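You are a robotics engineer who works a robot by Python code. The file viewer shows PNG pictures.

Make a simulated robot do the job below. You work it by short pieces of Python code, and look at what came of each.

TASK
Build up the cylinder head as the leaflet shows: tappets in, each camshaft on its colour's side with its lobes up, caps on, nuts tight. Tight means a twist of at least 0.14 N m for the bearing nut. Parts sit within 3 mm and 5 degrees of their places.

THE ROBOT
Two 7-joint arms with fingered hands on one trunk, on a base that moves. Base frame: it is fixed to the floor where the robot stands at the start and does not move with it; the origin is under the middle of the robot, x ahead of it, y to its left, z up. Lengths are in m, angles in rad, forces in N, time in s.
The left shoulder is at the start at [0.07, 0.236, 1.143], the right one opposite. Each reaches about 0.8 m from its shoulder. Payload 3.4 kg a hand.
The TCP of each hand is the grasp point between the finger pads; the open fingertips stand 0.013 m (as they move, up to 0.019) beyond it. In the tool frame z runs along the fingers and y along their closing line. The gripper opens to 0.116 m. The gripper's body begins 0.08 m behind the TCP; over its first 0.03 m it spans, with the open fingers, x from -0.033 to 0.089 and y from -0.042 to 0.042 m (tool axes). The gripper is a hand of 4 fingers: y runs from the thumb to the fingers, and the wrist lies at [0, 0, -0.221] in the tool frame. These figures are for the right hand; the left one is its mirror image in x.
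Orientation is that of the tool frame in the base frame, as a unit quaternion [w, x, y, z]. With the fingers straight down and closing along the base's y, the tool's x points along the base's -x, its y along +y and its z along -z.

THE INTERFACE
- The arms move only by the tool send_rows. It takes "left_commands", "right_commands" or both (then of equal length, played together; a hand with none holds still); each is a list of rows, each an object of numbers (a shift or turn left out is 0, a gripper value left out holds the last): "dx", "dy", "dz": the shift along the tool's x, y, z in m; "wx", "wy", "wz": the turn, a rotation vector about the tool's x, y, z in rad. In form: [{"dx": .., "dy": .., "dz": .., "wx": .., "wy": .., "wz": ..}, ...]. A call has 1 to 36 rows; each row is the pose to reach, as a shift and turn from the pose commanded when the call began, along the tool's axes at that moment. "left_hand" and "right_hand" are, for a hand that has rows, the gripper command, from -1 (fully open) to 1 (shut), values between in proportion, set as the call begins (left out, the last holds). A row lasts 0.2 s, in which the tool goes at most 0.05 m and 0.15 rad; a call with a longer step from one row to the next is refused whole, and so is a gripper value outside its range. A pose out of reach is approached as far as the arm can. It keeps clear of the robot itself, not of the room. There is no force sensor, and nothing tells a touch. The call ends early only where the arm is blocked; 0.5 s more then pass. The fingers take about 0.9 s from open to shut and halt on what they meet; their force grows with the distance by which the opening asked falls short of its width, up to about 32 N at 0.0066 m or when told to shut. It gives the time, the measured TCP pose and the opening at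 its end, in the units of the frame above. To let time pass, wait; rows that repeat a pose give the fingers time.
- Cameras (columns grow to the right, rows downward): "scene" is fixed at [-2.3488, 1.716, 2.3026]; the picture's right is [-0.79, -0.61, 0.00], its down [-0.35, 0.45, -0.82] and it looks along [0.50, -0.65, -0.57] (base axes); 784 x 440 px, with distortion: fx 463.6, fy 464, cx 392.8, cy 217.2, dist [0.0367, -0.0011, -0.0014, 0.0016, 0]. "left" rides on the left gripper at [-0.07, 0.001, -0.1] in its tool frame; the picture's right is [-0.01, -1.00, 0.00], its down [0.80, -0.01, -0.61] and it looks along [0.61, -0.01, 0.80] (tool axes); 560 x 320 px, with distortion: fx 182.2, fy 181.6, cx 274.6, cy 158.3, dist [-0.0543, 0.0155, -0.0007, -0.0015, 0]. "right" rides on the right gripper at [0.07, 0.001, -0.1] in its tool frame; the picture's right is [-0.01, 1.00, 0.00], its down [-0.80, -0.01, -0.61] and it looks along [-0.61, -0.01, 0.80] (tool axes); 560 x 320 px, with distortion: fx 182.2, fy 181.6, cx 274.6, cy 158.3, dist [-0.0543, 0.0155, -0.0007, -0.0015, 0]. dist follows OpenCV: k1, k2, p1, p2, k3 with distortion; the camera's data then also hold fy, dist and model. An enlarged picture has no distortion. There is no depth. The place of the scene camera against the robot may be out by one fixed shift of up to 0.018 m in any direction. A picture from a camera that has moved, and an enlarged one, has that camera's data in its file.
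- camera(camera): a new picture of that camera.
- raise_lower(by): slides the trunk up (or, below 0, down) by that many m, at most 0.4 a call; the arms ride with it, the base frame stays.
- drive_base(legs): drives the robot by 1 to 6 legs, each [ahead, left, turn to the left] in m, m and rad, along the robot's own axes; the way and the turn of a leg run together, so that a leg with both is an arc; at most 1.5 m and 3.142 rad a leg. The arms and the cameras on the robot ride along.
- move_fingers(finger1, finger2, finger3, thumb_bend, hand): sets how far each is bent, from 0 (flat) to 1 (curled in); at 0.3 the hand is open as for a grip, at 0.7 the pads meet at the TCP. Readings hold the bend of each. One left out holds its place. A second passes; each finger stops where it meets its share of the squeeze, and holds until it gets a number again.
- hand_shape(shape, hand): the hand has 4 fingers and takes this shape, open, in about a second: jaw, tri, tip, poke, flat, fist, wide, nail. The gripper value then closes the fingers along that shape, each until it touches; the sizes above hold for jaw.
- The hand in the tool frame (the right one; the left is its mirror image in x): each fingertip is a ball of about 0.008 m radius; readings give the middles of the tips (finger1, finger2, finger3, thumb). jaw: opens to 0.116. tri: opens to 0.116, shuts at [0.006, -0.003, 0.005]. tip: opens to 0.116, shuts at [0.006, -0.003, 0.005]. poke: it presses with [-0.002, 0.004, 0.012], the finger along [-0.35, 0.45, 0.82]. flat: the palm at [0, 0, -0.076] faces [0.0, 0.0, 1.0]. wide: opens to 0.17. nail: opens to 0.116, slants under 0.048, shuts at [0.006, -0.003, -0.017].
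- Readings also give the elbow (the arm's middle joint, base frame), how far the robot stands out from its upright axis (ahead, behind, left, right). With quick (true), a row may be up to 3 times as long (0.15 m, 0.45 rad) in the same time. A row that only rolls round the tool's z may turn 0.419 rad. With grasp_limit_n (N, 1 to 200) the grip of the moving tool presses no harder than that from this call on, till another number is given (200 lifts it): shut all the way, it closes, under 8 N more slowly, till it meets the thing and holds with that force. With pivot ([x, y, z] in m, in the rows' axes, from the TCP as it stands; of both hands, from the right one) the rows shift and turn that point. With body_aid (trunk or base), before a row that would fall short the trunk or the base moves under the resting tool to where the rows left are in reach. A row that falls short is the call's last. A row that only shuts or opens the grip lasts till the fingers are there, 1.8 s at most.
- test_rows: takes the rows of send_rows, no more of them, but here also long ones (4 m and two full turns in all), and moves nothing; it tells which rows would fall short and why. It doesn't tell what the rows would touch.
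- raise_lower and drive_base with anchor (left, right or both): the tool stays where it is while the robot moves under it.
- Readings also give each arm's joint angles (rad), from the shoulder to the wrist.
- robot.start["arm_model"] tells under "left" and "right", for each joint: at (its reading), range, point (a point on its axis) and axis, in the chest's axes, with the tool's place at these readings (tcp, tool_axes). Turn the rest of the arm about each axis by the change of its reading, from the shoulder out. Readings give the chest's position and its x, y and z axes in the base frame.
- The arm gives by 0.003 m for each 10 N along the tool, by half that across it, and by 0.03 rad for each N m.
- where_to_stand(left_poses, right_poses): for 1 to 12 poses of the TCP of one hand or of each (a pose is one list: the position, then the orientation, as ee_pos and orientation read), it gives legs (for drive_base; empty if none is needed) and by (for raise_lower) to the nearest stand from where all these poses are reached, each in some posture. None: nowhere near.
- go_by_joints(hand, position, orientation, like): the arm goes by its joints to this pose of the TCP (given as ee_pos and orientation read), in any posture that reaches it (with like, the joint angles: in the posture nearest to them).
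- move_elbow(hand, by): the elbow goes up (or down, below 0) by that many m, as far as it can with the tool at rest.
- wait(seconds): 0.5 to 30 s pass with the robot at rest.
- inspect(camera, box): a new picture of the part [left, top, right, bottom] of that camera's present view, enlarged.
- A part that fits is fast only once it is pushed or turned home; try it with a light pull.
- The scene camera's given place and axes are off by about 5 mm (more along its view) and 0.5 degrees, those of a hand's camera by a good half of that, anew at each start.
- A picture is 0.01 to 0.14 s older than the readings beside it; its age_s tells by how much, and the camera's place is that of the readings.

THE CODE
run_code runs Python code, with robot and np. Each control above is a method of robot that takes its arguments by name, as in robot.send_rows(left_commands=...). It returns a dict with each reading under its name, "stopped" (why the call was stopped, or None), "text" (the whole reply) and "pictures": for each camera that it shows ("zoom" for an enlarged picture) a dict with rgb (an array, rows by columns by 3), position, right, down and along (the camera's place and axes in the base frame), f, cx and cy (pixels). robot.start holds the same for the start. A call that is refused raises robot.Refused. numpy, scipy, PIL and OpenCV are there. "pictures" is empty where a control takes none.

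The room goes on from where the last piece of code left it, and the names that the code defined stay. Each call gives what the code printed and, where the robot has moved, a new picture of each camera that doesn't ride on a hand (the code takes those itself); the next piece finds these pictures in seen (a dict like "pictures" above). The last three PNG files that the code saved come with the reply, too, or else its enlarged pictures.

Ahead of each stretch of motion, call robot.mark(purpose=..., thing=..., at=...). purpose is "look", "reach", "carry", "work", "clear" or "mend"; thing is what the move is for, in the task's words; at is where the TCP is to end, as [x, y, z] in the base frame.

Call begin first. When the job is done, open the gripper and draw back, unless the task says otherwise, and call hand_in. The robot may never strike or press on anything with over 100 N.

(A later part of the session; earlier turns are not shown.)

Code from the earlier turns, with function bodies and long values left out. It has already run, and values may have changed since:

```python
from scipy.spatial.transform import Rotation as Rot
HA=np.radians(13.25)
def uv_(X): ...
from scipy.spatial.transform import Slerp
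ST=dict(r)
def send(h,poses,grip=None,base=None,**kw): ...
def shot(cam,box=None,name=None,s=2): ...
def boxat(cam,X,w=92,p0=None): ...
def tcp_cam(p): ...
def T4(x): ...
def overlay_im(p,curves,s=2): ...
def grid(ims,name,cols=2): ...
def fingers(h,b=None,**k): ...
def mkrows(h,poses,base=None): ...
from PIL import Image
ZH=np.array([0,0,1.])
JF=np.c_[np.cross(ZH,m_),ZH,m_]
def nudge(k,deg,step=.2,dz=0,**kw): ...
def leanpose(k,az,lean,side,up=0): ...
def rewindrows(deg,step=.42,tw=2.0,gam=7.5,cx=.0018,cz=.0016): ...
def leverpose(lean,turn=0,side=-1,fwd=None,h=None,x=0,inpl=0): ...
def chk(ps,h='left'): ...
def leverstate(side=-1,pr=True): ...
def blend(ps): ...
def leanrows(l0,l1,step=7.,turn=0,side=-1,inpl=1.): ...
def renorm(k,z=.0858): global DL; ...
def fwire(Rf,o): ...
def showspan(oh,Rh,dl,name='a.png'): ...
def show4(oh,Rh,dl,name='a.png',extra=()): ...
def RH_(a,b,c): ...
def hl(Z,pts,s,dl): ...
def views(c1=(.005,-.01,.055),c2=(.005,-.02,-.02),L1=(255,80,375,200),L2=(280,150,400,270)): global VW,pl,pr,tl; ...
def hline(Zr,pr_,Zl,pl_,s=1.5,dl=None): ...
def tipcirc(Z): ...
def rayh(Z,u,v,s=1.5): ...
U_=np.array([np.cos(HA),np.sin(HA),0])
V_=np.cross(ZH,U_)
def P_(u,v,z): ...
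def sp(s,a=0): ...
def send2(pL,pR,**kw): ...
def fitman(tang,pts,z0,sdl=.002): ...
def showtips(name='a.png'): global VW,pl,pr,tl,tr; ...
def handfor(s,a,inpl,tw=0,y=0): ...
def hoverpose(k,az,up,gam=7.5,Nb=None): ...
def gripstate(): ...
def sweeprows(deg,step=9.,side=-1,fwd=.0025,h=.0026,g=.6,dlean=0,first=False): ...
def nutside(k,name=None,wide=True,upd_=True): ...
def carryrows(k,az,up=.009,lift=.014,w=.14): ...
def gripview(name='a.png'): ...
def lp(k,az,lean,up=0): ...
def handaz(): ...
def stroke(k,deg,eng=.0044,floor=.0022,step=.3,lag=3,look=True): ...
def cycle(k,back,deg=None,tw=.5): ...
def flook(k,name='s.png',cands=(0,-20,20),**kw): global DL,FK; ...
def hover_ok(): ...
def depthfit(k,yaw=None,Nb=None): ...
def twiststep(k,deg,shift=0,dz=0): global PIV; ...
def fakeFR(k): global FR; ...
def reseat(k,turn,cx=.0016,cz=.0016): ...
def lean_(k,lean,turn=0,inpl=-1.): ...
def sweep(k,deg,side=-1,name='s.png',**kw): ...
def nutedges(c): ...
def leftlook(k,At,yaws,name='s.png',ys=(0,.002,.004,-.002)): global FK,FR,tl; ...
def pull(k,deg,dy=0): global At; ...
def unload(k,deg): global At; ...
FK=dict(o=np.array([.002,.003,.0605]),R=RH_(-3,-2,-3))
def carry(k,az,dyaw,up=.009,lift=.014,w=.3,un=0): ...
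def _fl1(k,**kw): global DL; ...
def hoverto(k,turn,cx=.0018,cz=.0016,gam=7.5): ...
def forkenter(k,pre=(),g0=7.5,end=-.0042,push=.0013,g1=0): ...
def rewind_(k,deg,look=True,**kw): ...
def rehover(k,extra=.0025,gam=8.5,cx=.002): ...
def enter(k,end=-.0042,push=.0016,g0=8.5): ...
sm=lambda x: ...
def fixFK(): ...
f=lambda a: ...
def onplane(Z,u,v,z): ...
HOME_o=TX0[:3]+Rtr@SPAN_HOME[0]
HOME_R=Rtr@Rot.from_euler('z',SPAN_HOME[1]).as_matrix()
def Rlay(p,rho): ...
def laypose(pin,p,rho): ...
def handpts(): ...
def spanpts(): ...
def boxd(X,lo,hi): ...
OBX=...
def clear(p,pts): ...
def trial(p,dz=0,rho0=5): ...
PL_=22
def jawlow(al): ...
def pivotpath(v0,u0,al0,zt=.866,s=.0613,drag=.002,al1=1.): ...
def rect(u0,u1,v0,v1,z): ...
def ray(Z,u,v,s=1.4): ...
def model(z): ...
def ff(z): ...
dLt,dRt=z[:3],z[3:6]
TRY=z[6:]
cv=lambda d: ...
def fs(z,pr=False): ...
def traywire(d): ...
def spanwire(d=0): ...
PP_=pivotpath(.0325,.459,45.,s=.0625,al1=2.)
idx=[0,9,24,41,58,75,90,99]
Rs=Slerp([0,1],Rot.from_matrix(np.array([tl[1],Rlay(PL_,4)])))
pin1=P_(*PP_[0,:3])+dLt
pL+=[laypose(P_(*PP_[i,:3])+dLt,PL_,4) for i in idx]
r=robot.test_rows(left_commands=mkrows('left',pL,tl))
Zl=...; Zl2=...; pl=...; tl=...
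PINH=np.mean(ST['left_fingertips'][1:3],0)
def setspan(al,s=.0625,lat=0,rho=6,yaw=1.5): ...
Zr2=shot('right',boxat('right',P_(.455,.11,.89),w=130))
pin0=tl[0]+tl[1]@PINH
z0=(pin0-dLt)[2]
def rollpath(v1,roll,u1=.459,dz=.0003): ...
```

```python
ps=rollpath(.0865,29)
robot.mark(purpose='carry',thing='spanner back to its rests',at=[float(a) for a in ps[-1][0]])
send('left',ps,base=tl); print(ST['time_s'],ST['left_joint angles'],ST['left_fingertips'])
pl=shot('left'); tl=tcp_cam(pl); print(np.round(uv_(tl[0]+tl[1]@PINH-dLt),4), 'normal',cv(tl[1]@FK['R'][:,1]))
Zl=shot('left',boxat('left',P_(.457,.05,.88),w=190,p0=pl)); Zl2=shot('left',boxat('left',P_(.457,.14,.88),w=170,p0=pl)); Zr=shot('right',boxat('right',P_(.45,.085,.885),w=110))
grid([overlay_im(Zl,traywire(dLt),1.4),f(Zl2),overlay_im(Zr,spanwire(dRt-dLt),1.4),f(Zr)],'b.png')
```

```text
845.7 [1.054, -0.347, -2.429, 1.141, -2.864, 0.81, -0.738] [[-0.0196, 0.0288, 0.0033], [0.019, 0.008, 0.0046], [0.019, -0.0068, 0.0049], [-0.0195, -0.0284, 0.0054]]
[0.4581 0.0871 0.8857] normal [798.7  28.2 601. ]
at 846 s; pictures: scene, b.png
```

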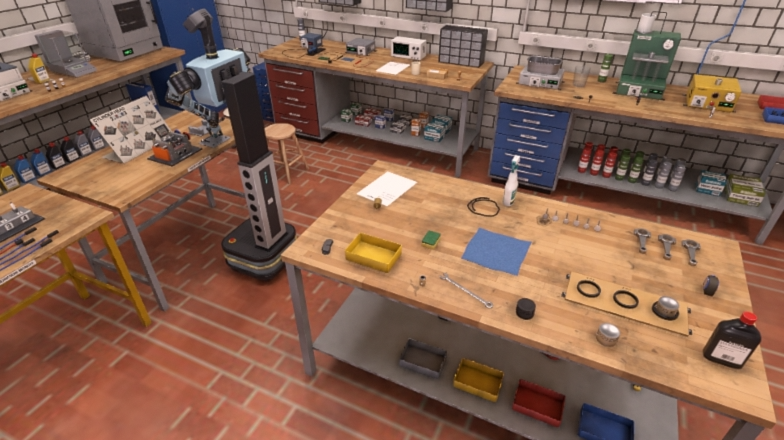

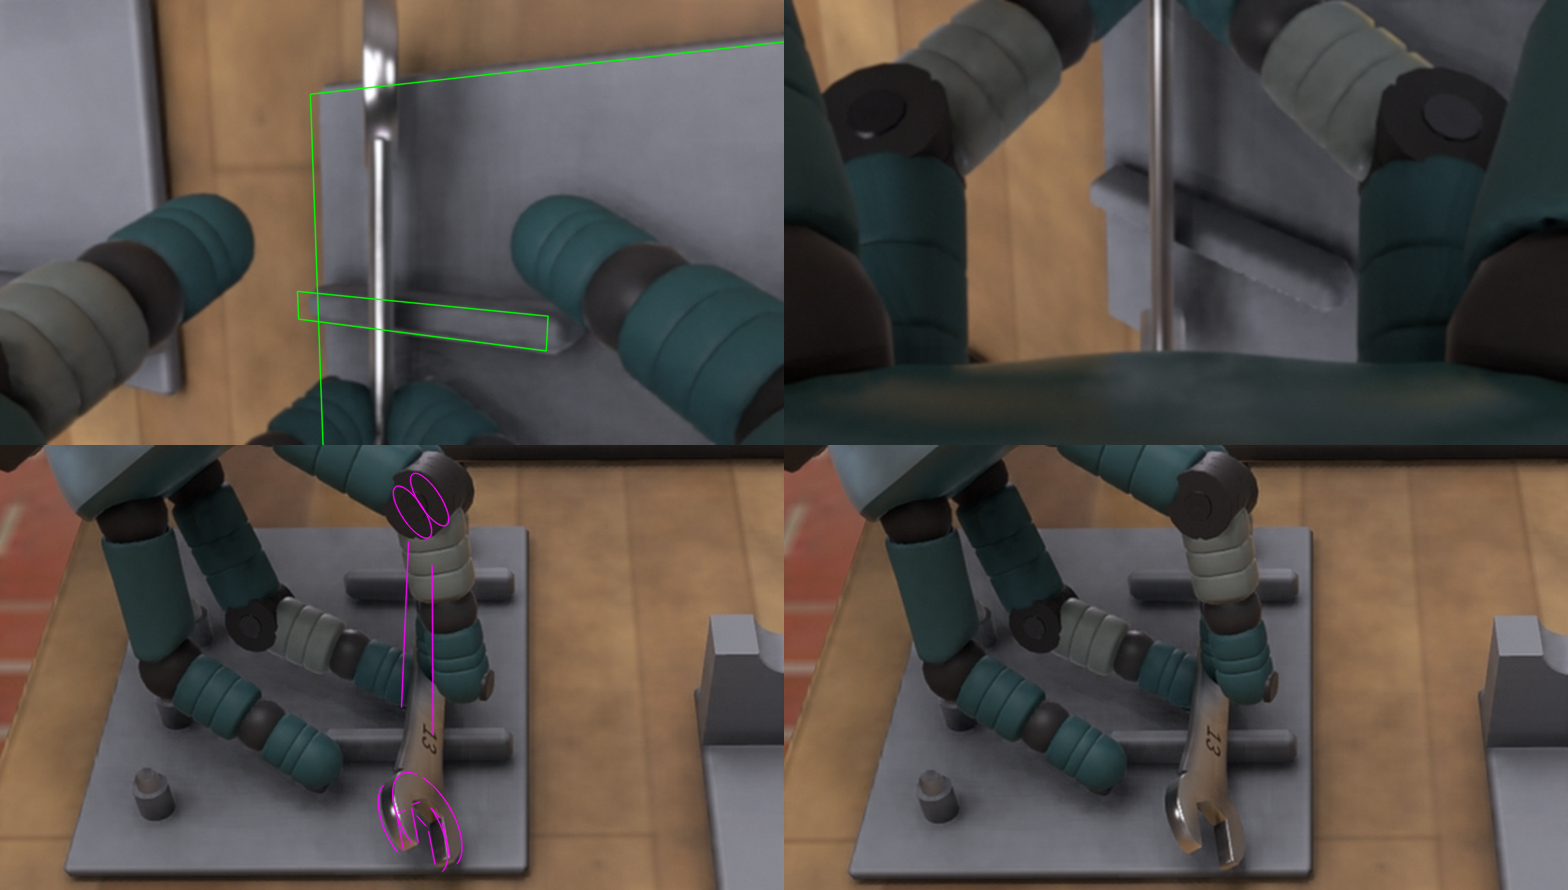

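```python
pin0=tl[0]+tl[1]@PINH; ps=[]
for du,h,b in ((.002,0,0),(.007,.0005,1.5),(.013,.0015,4),(.018,.004,7),(.021,.012,11),(.022,.024,15),(.022,.031,17)):
    R=Rot.from_rotvec(V_*np.radians(b)).as_matrix()@tl[1]; ps.append((pin0-U_*du+ZH*h-R@PINH,R))
print([clear((p[0]-dLt,p[1]),handpts()) for p in ps]); r=robot.test_rows(left_commands=mkrows('left',ps,tl)); print(r['text'][:100])
if r['text'].startswith('every row'):
    robot.mark(purpose='clear',thing='spanner',at=[float(a) for a in ps[-1][0]])
    fingers('left',finger2=.52)
    Zr0=shot('right',boxat('right',P_(.45,.085,.885),w=110)); Zl0=shot('left',(190,60,380,168))
    grid([f(Zr0),f(Zl0)],'b.png')
```

```text
['rest1 2', 'tray 4', 'rest1 6', 'rest1 7', 'rest1 12', 'rest1 22', 'rest1 29']
every row is in reach
left fingertips at the last pose, as now bent (base frame): [[0.434, 0.154, 0.
left [0.56, 0.53, 0.72, 0.56] [[-0.0196, 0.0288, 0.0033], [0.0194, 0.0332, 0.0054], [0.0185, -0.0035, 0.0031], [-0.0195, -0.0284, 0.0054]] 0.042 846.8
at 847 s; pictures: scene, b.png
```

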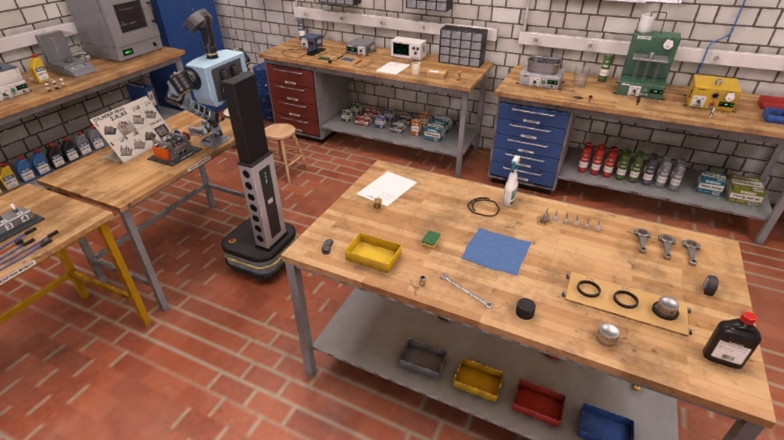

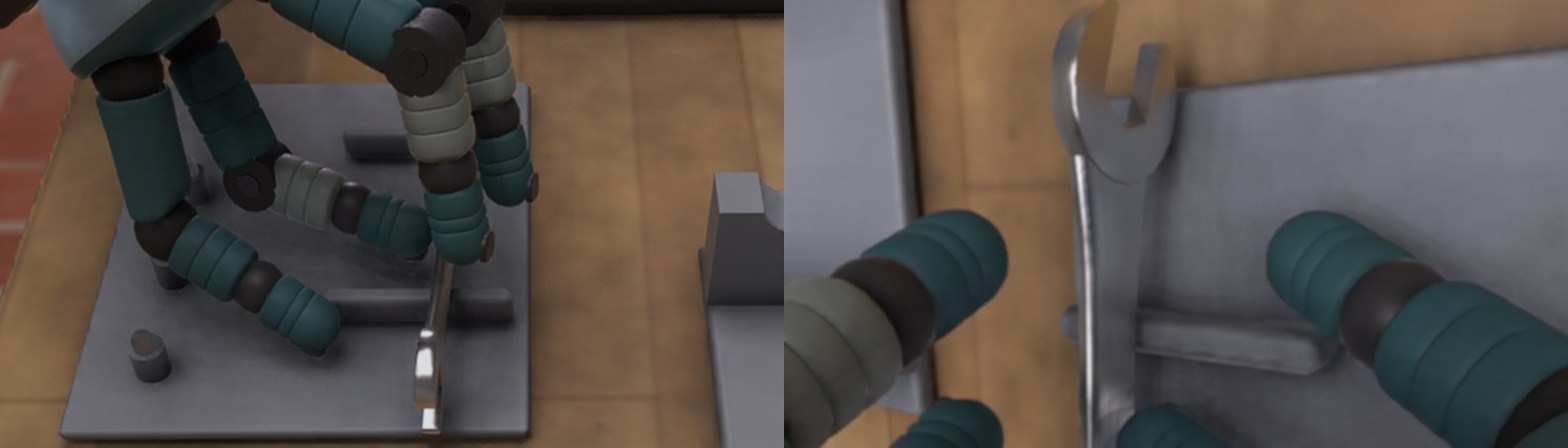

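```python
pl=shot('left'); tl=tcp_cam(pl); FT=np.array(ST['left_fingertips'])
print(np.round([uv_(tl[0]+tl[1]@a-dLt) for a in FT],4))
def spanat(u,v,rho,z=.8852,yaw=0):
    r_,y=np.radians([rho,yaw]); hd=np.cos(y)*V_+np.sin(y)*U_; n=np.cos(r_)*np.cross(hd,ZH)+np.sin(r_)*ZH; Rf=np.c_[hd,np.cross(n,hd),n]@JF; return Rf,P_(u,v,z)-Rf@sp(0)
Rf,o=spanat(.465,.0235,0)
Zl=shot('left',(190,60,380,168)); Zl2=shot('left',(190,160,380,268))
grid([overlay_im(Zl,traywire(dLt)+[(c+dLt,(255,0,255)) for c in fwire(Rf,o)],1.4),overlay_im(Zl2,traywire(dLt)+[(c+dLt,(255,0,255)) for c in fwire(Rf,o)],1.4),overlay_im(Zr0,traywire(dRt)+[(c+dRt,(255,0,255)) for c in fwire(Rf,o)],1.4),f(Zl2)],'b.png')
f3=tl[0]+tl[1]@FT[2]; ps=[]
for du,h,b in ((.0015,.0003,3),(.006,.0008,10),(.0115,.001,17),(.0165,.001,22),(.0205,.001,23),(.024,.001,23),(.027,.002,23),(.028,.008,24),(.028,.016,25)):
    R=Rot.from_rotvec(V_*np.radians(b)).as_matrix()@tl[1]; p=(f3-U_*du+ZH*h-R@FT[2],R); ps.append(p)
    print(np.round(np.array([uv_(p[0]+p[1]@a-dLt) for a in FT])[:,[0,2]].ravel(),4),clear((p[0]-dLt,p[1]),handpts()))
print(robot.test_rows(left_commands=mkrows('left',ps,tl))['text'][:100])
```

```text
[[0.4717 0.0509 0.914 ]
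 [0.4856 0.0862 0.9036]
 [0.4545 0.087  0.884 ]
 [0.4266 0.0514 0.8787]]
[0.4718 0.9133 0.4851 0.9022 0.453  0.8843 0.4249 0.8805] rest1 3
[0.4707 0.9113 0.4825 0.8987 0.4485 0.8848 0.4201 0.8844] rest1 6
[0.4682 0.9086 0.4785 0.8946 0.443  0.885  0.4148 0.8881] rest1 7
[0.4652 0.9063 0.4742 0.8915 0.438  0.885  0.4102 0.8905] rest1 7
[0.4616 0.9058 0.4703 0.8909 0.434  0.885  0.4063 0.891 ] rest1 7
[0.4581 0.9058 0.4668 0.8909 0.4305 0.885  0.4028 0.891 ] rest1 7
[0.4551 0.9068 0.4638 0.8919 0.4275 0.886  0.3998 0.892 ] rest1 7
[0.4544 0.9124 0.4629 0.8972 0.4265 0.892  0.3989 0.8985] rest1 11
[0.4548 0.9199 0.463  0.9046 0.4265 0.9    0.399  0.907 ] rest1 17
every row is in reach
left fingertips at the last pose, as now bent (base frame): [[0.432, 0.154, 0.
at 847 s; pictures: scene, b.png
```

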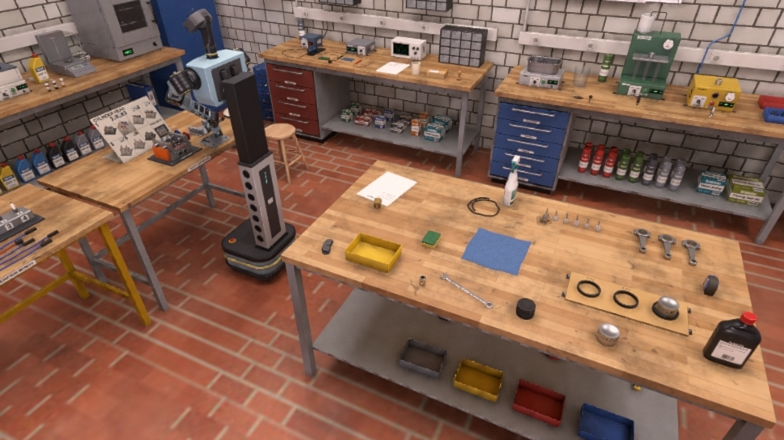

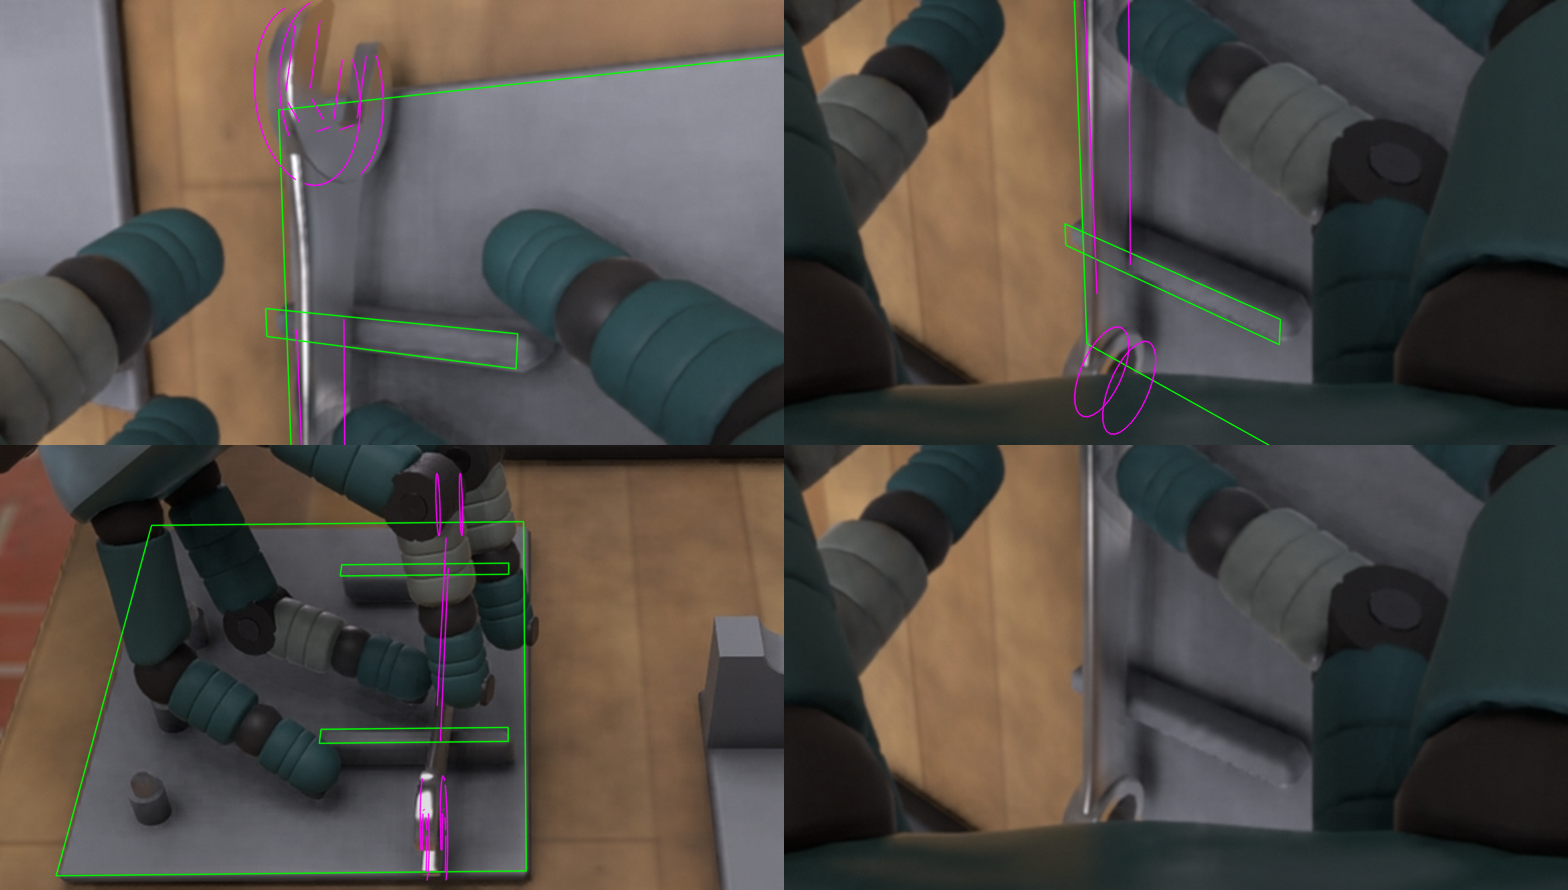

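```python
ps=[]
for du,h,b in ((.0015,.0003,3),(.006,.001,10),(.0115,.002,17),(.0165,.0025,21),(.0205,.0028,22),(.0235,.003,22),(.0255,.005,22),(.026,.013,23),(.026,.026,24),(.026,.034,25)):
    R=Rot.from_rotvec(V_*np.radians(b)).as_matrix()@tl[1]; p=(f3-U_*du+ZH*h-R@FT[2],R); ps.append(p)
print(np.round([uv_(p[0]+p[1]@FT[1]-dLt)[[0,2]] for p in ps],4))
r=robot.test_rows(left_commands=mkrows('left',ps,tl)); print(r['text'][:22])
if r['text'].startswith('every row'):
    robot.mark(purpose='clear',thing='spanner',at=[float(a) for a in ps[-1][0]])
    send('left',ps,base=tl); print(ST['time_s'],ST['left_joint angles'])
    pl=shot('left'); tl=tcp_cam(pl); Zr0=shot('right',boxat('right',P_(.45,.085,.885),w=110))
    home=lambda d:[(c+d,(255,0,255)) for c in fwire(HOME_R@JF,HOME_o)]
    Zl=shot('left',boxat('left',P_(.457,.10,.88),w=330,p0=pl))
    grid([overlay_im(Zr0,home(dRt),1.4),f(Zr0),overlay_im(Zl,home(dLt),1.4),f(Zl)],'b.png')
```

```text
[[0.4851 0.9022]
 [0.4825 0.8989]
 [0.4785 0.8956]
 [0.4741 0.8936]
 [0.4702 0.8933]
 [0.4672 0.8935]
 [0.4652 0.8955]
 [0.4648 0.9029]
 [0.4649 0.9152]
 [0.465  0.9226]]
every row is in reach

849.3 [1.117, -0.152, -2.086, 1.278, -2.244, 0.7, -1.353]
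at 849 s; pictures: scene, b.png
```

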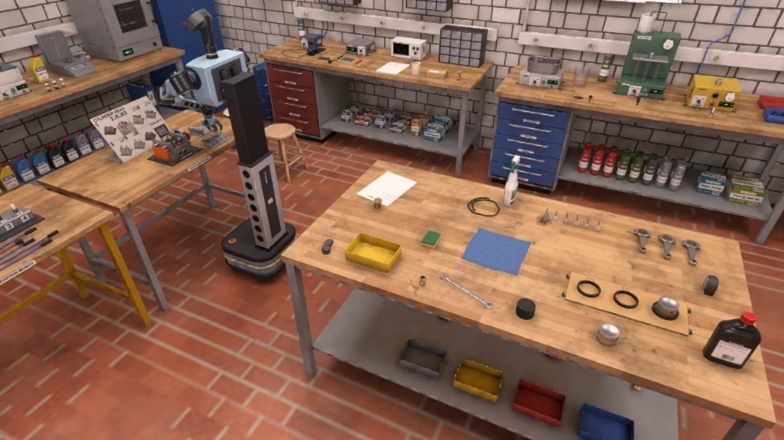

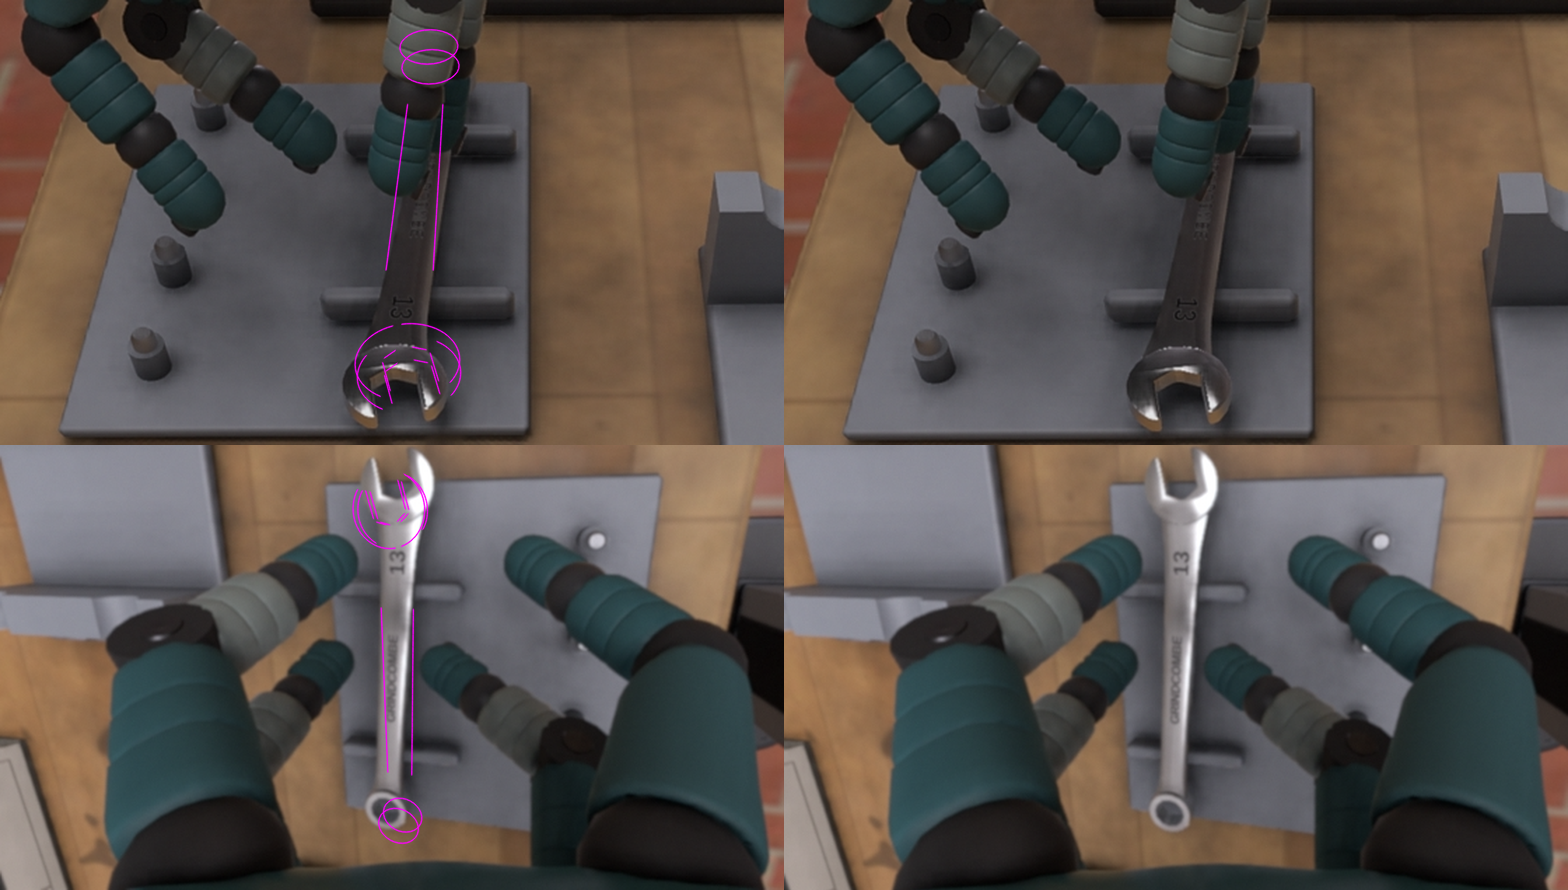

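```python
Rend=Rlay(3,12); p0=tl[0]; pe=P_(.41,.31,1.15); cp=np.array([p0,p0+ZH*.13,pe-V_*.10-ZH*.02,pe]); sl=Slerp([0,1],Rot.from_matrix(np.array([tl[1],Rend])))
n=12; wt=np.ones(n); wt[0]=.4; wt[1]=.8; wt[-1]=.35; wt[-2]=.75; ps=[]
for s in np.cumsum(wt)/wt.sum():
    s=min(s,1); b=np.array([(1-s)**3,3*s*(1-s)**2,3*s*s*(1-s),s**3]); ps.append((b@cp,sl([s]).as_matrix()[0]))
print([clear(p,handpts()) for p in ps]); r=robot.test_rows(left_commands=mkrows('left',ps,tl)); print(r['text'][:200])
if r['text'].startswith('every row'):
    robot.mark(purpose='clear',thing='cylinder head',at=[float(a) for a in ps[-1][0]])
    send('left',ps,grip=-1,base=tl); print(ST['time_s'],ST['left_joint angles'],ST['left_opening'],ST['right_opening'])
    pl=shot('left'); tl=tcp_cam(pl); pr=shot('right')
    Z1_=shot('left',boxat('left',P_(.518,.36,.96),w=200,p0=pl)); Z2_=shot('right',boxat('right',P_(.518,.30,.96),w=92)); Z3_=shot('right',boxat('right',P_(.48,.10,.88),w=150))
    grid([f(pl),f(Z1_),f(Z2_),f(Z3_)],'b.png')
```

```text
['rest1 47', 'rest1 76', 'pegs 109', 'sprockets 133', 'sprockets 122', 'sprockets 116', 'sprockets 115', 'sprockets 121', 'sprockets 132', 'head 144', 'head 150', 'head 152']
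every row is in reach
left fingertips at the last pose, as now bent (base frame): [[0.36, 0.384, 1.154], [0.358, 0.422, 1.153], [0.321, 0.415, 1.145], [0.306, 0.373, 1.139]]
852.8 [1.763, 0.609, -1.948, 2.405, -1.941, 1.283, -1.325] 0.1155 0.1158
at 853 s; pictures: scene, b.png
```

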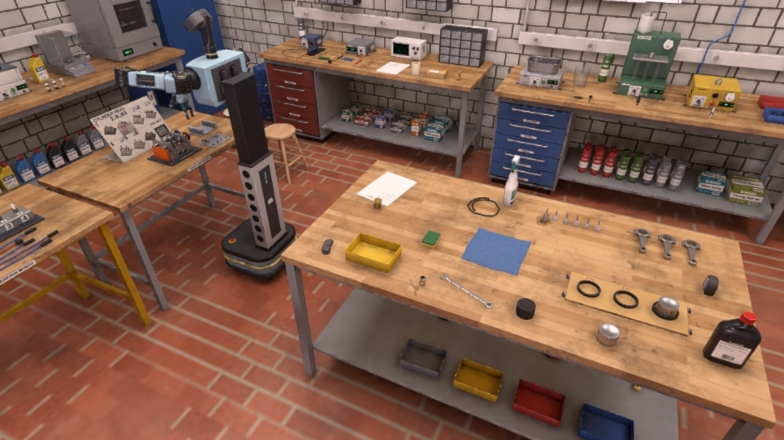

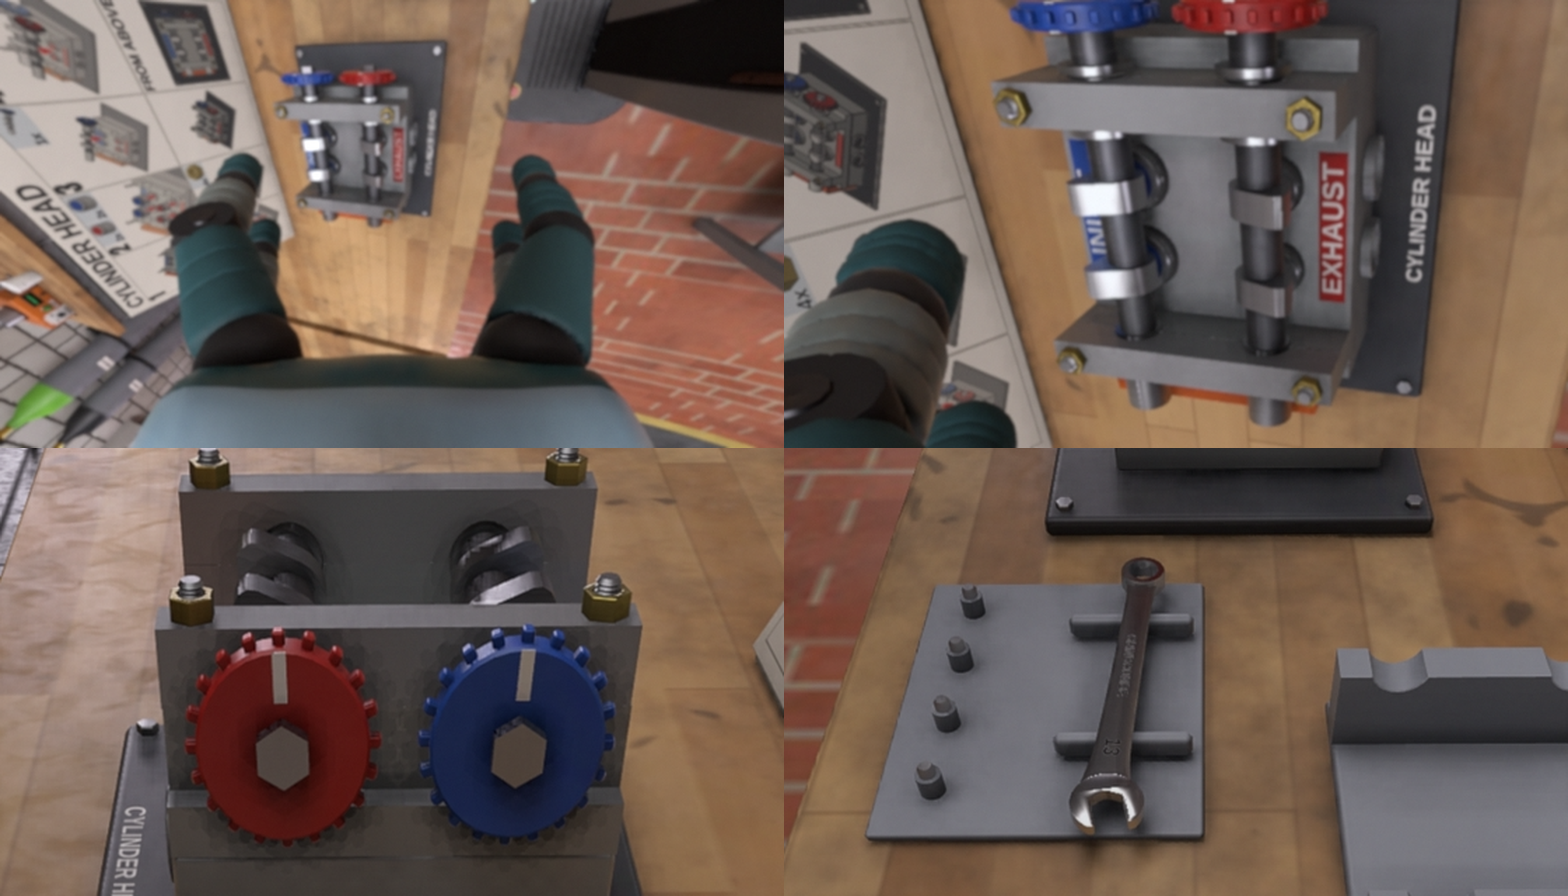

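```python
def onv(Z,u,v,vv,s=1.4):
    c,r=ray(Z,u,v,s); t=(P_(0,vv,0)-c)@V_/(r@V_); return uv_(c+r*t)
for nm,a,b in (('red',(279,652-448),(280.5,703-448)),('blue',(527.5,649-448),(524,701-448))):
    A_,B_=onv(Z2_,*a,.262),onv(Z2_,*b,.262); print(nm,'mark off vertical %.1f deg'%np.degrees(np.arctan2(A_[0]-B_[0],A_[2]-B_[2])))
Za=shot('left',boxat('left',P_(.4545,.3035,.978),w=60,p0=pl)); Zb=shot('left',boxat('left',P_(.583,.304,.978),w=60,p0=pl)); Zc=shot('left',boxat('left',P_(.518,.43,.978),w=100,p0=pl)); Zd=shot('left',(95,10,200,70))
def hexw(k,fl,d):
    c=P_(*dict(nr=(.4545,.3035),fr=(.583,.304),nl=(.4545,.429),fl=(.583,.431))[k],.981)+d; a=np.radians(fl+30+np.arange(7)*60)+HA; return c+.0074*np.c_[np.cos(a),np.sin(a),0*a]
grid([overlay_im(Za,[hexw('nr',56.6,-U_*.001)],1.4),overlay_im(Zb,[hexw('fr',11.5,-U_*.001)],1.4),overlay_im(Zc,[hexw('nl',19.3,-U_*.001),hexw('fl',29,-U_*.001)],1.4),f(Zd)],'b.png')
S0_=robot.start['pictures']['scene']['rgb']; S1_=shot('scene')['rgb']; Image.fromarray(np.vstack([S0_,S1_])).save('a.png')
```

```text
red mark off vertical -0.2 deg
blue mark off vertical -1.8 deg
at 853 s; pictures: b.png, a.png
```

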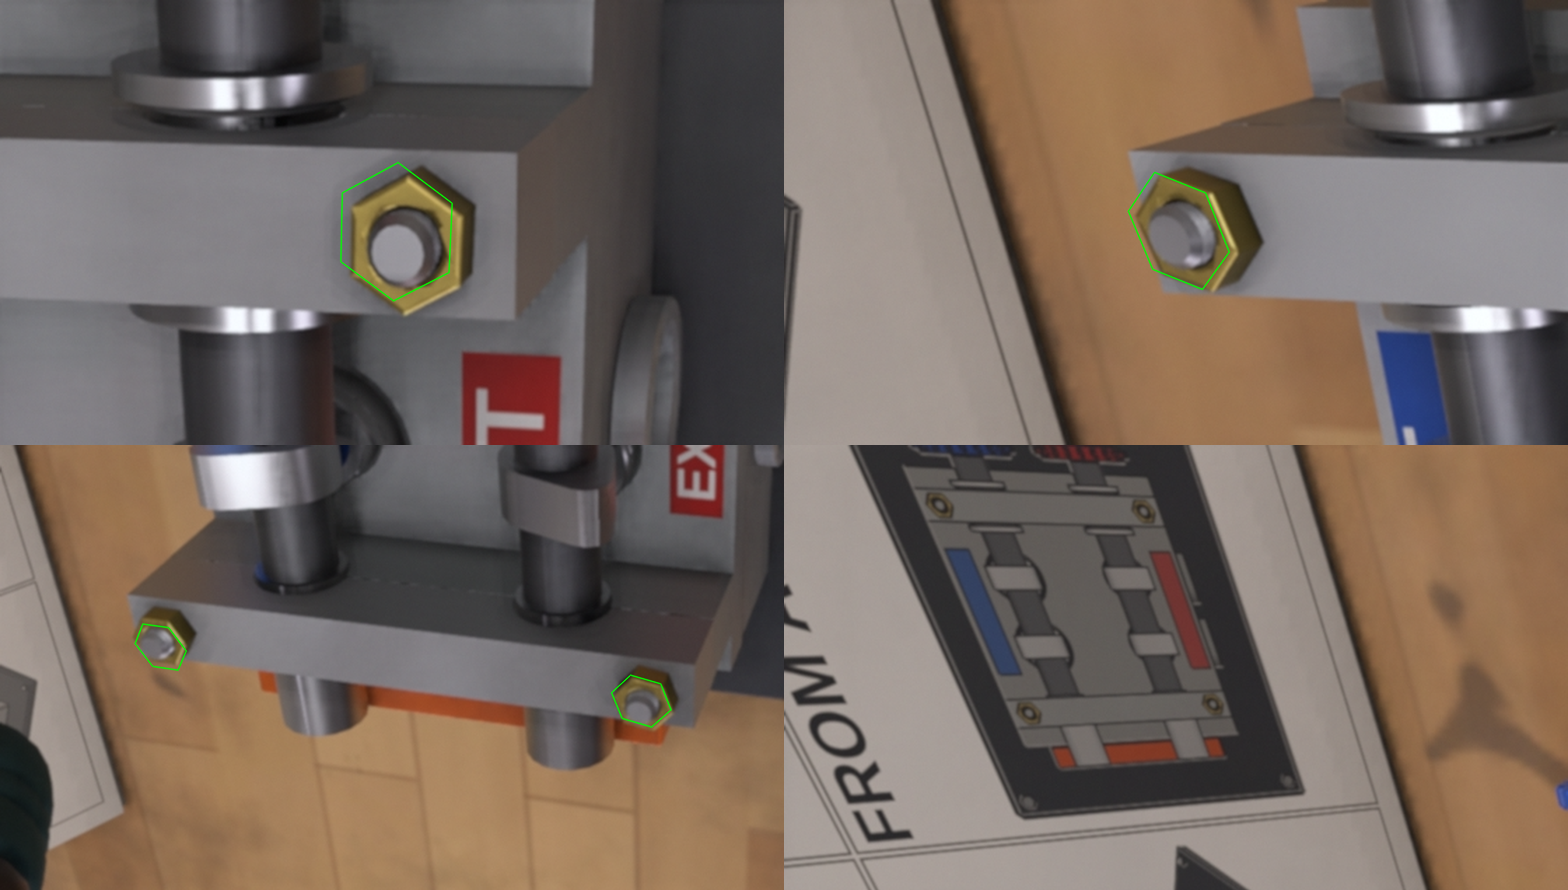

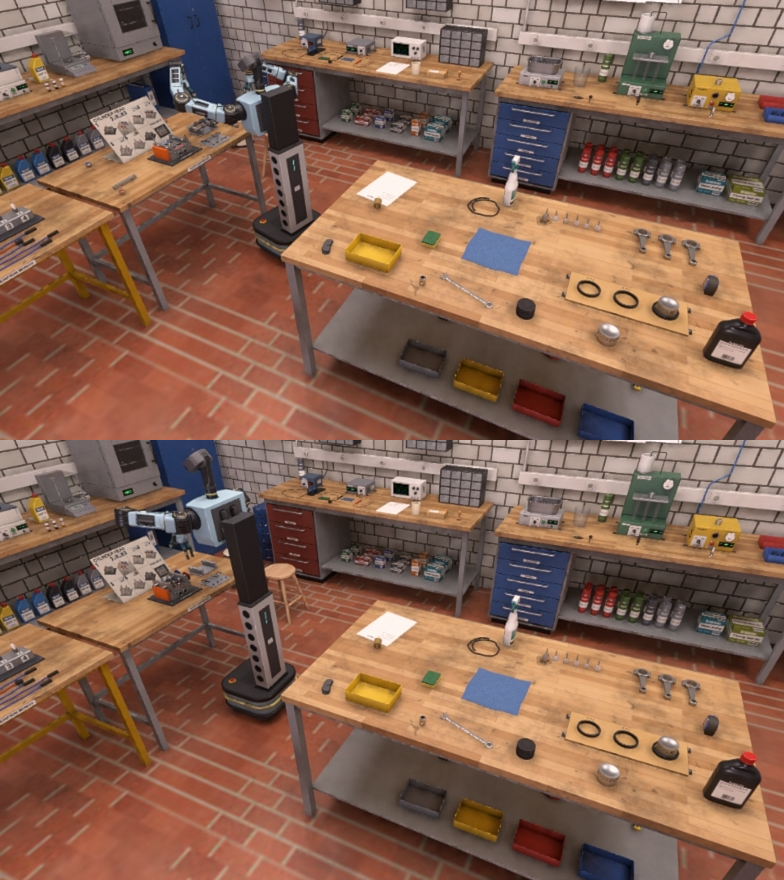

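Request:
hand_in()

```text
Handed in.
```

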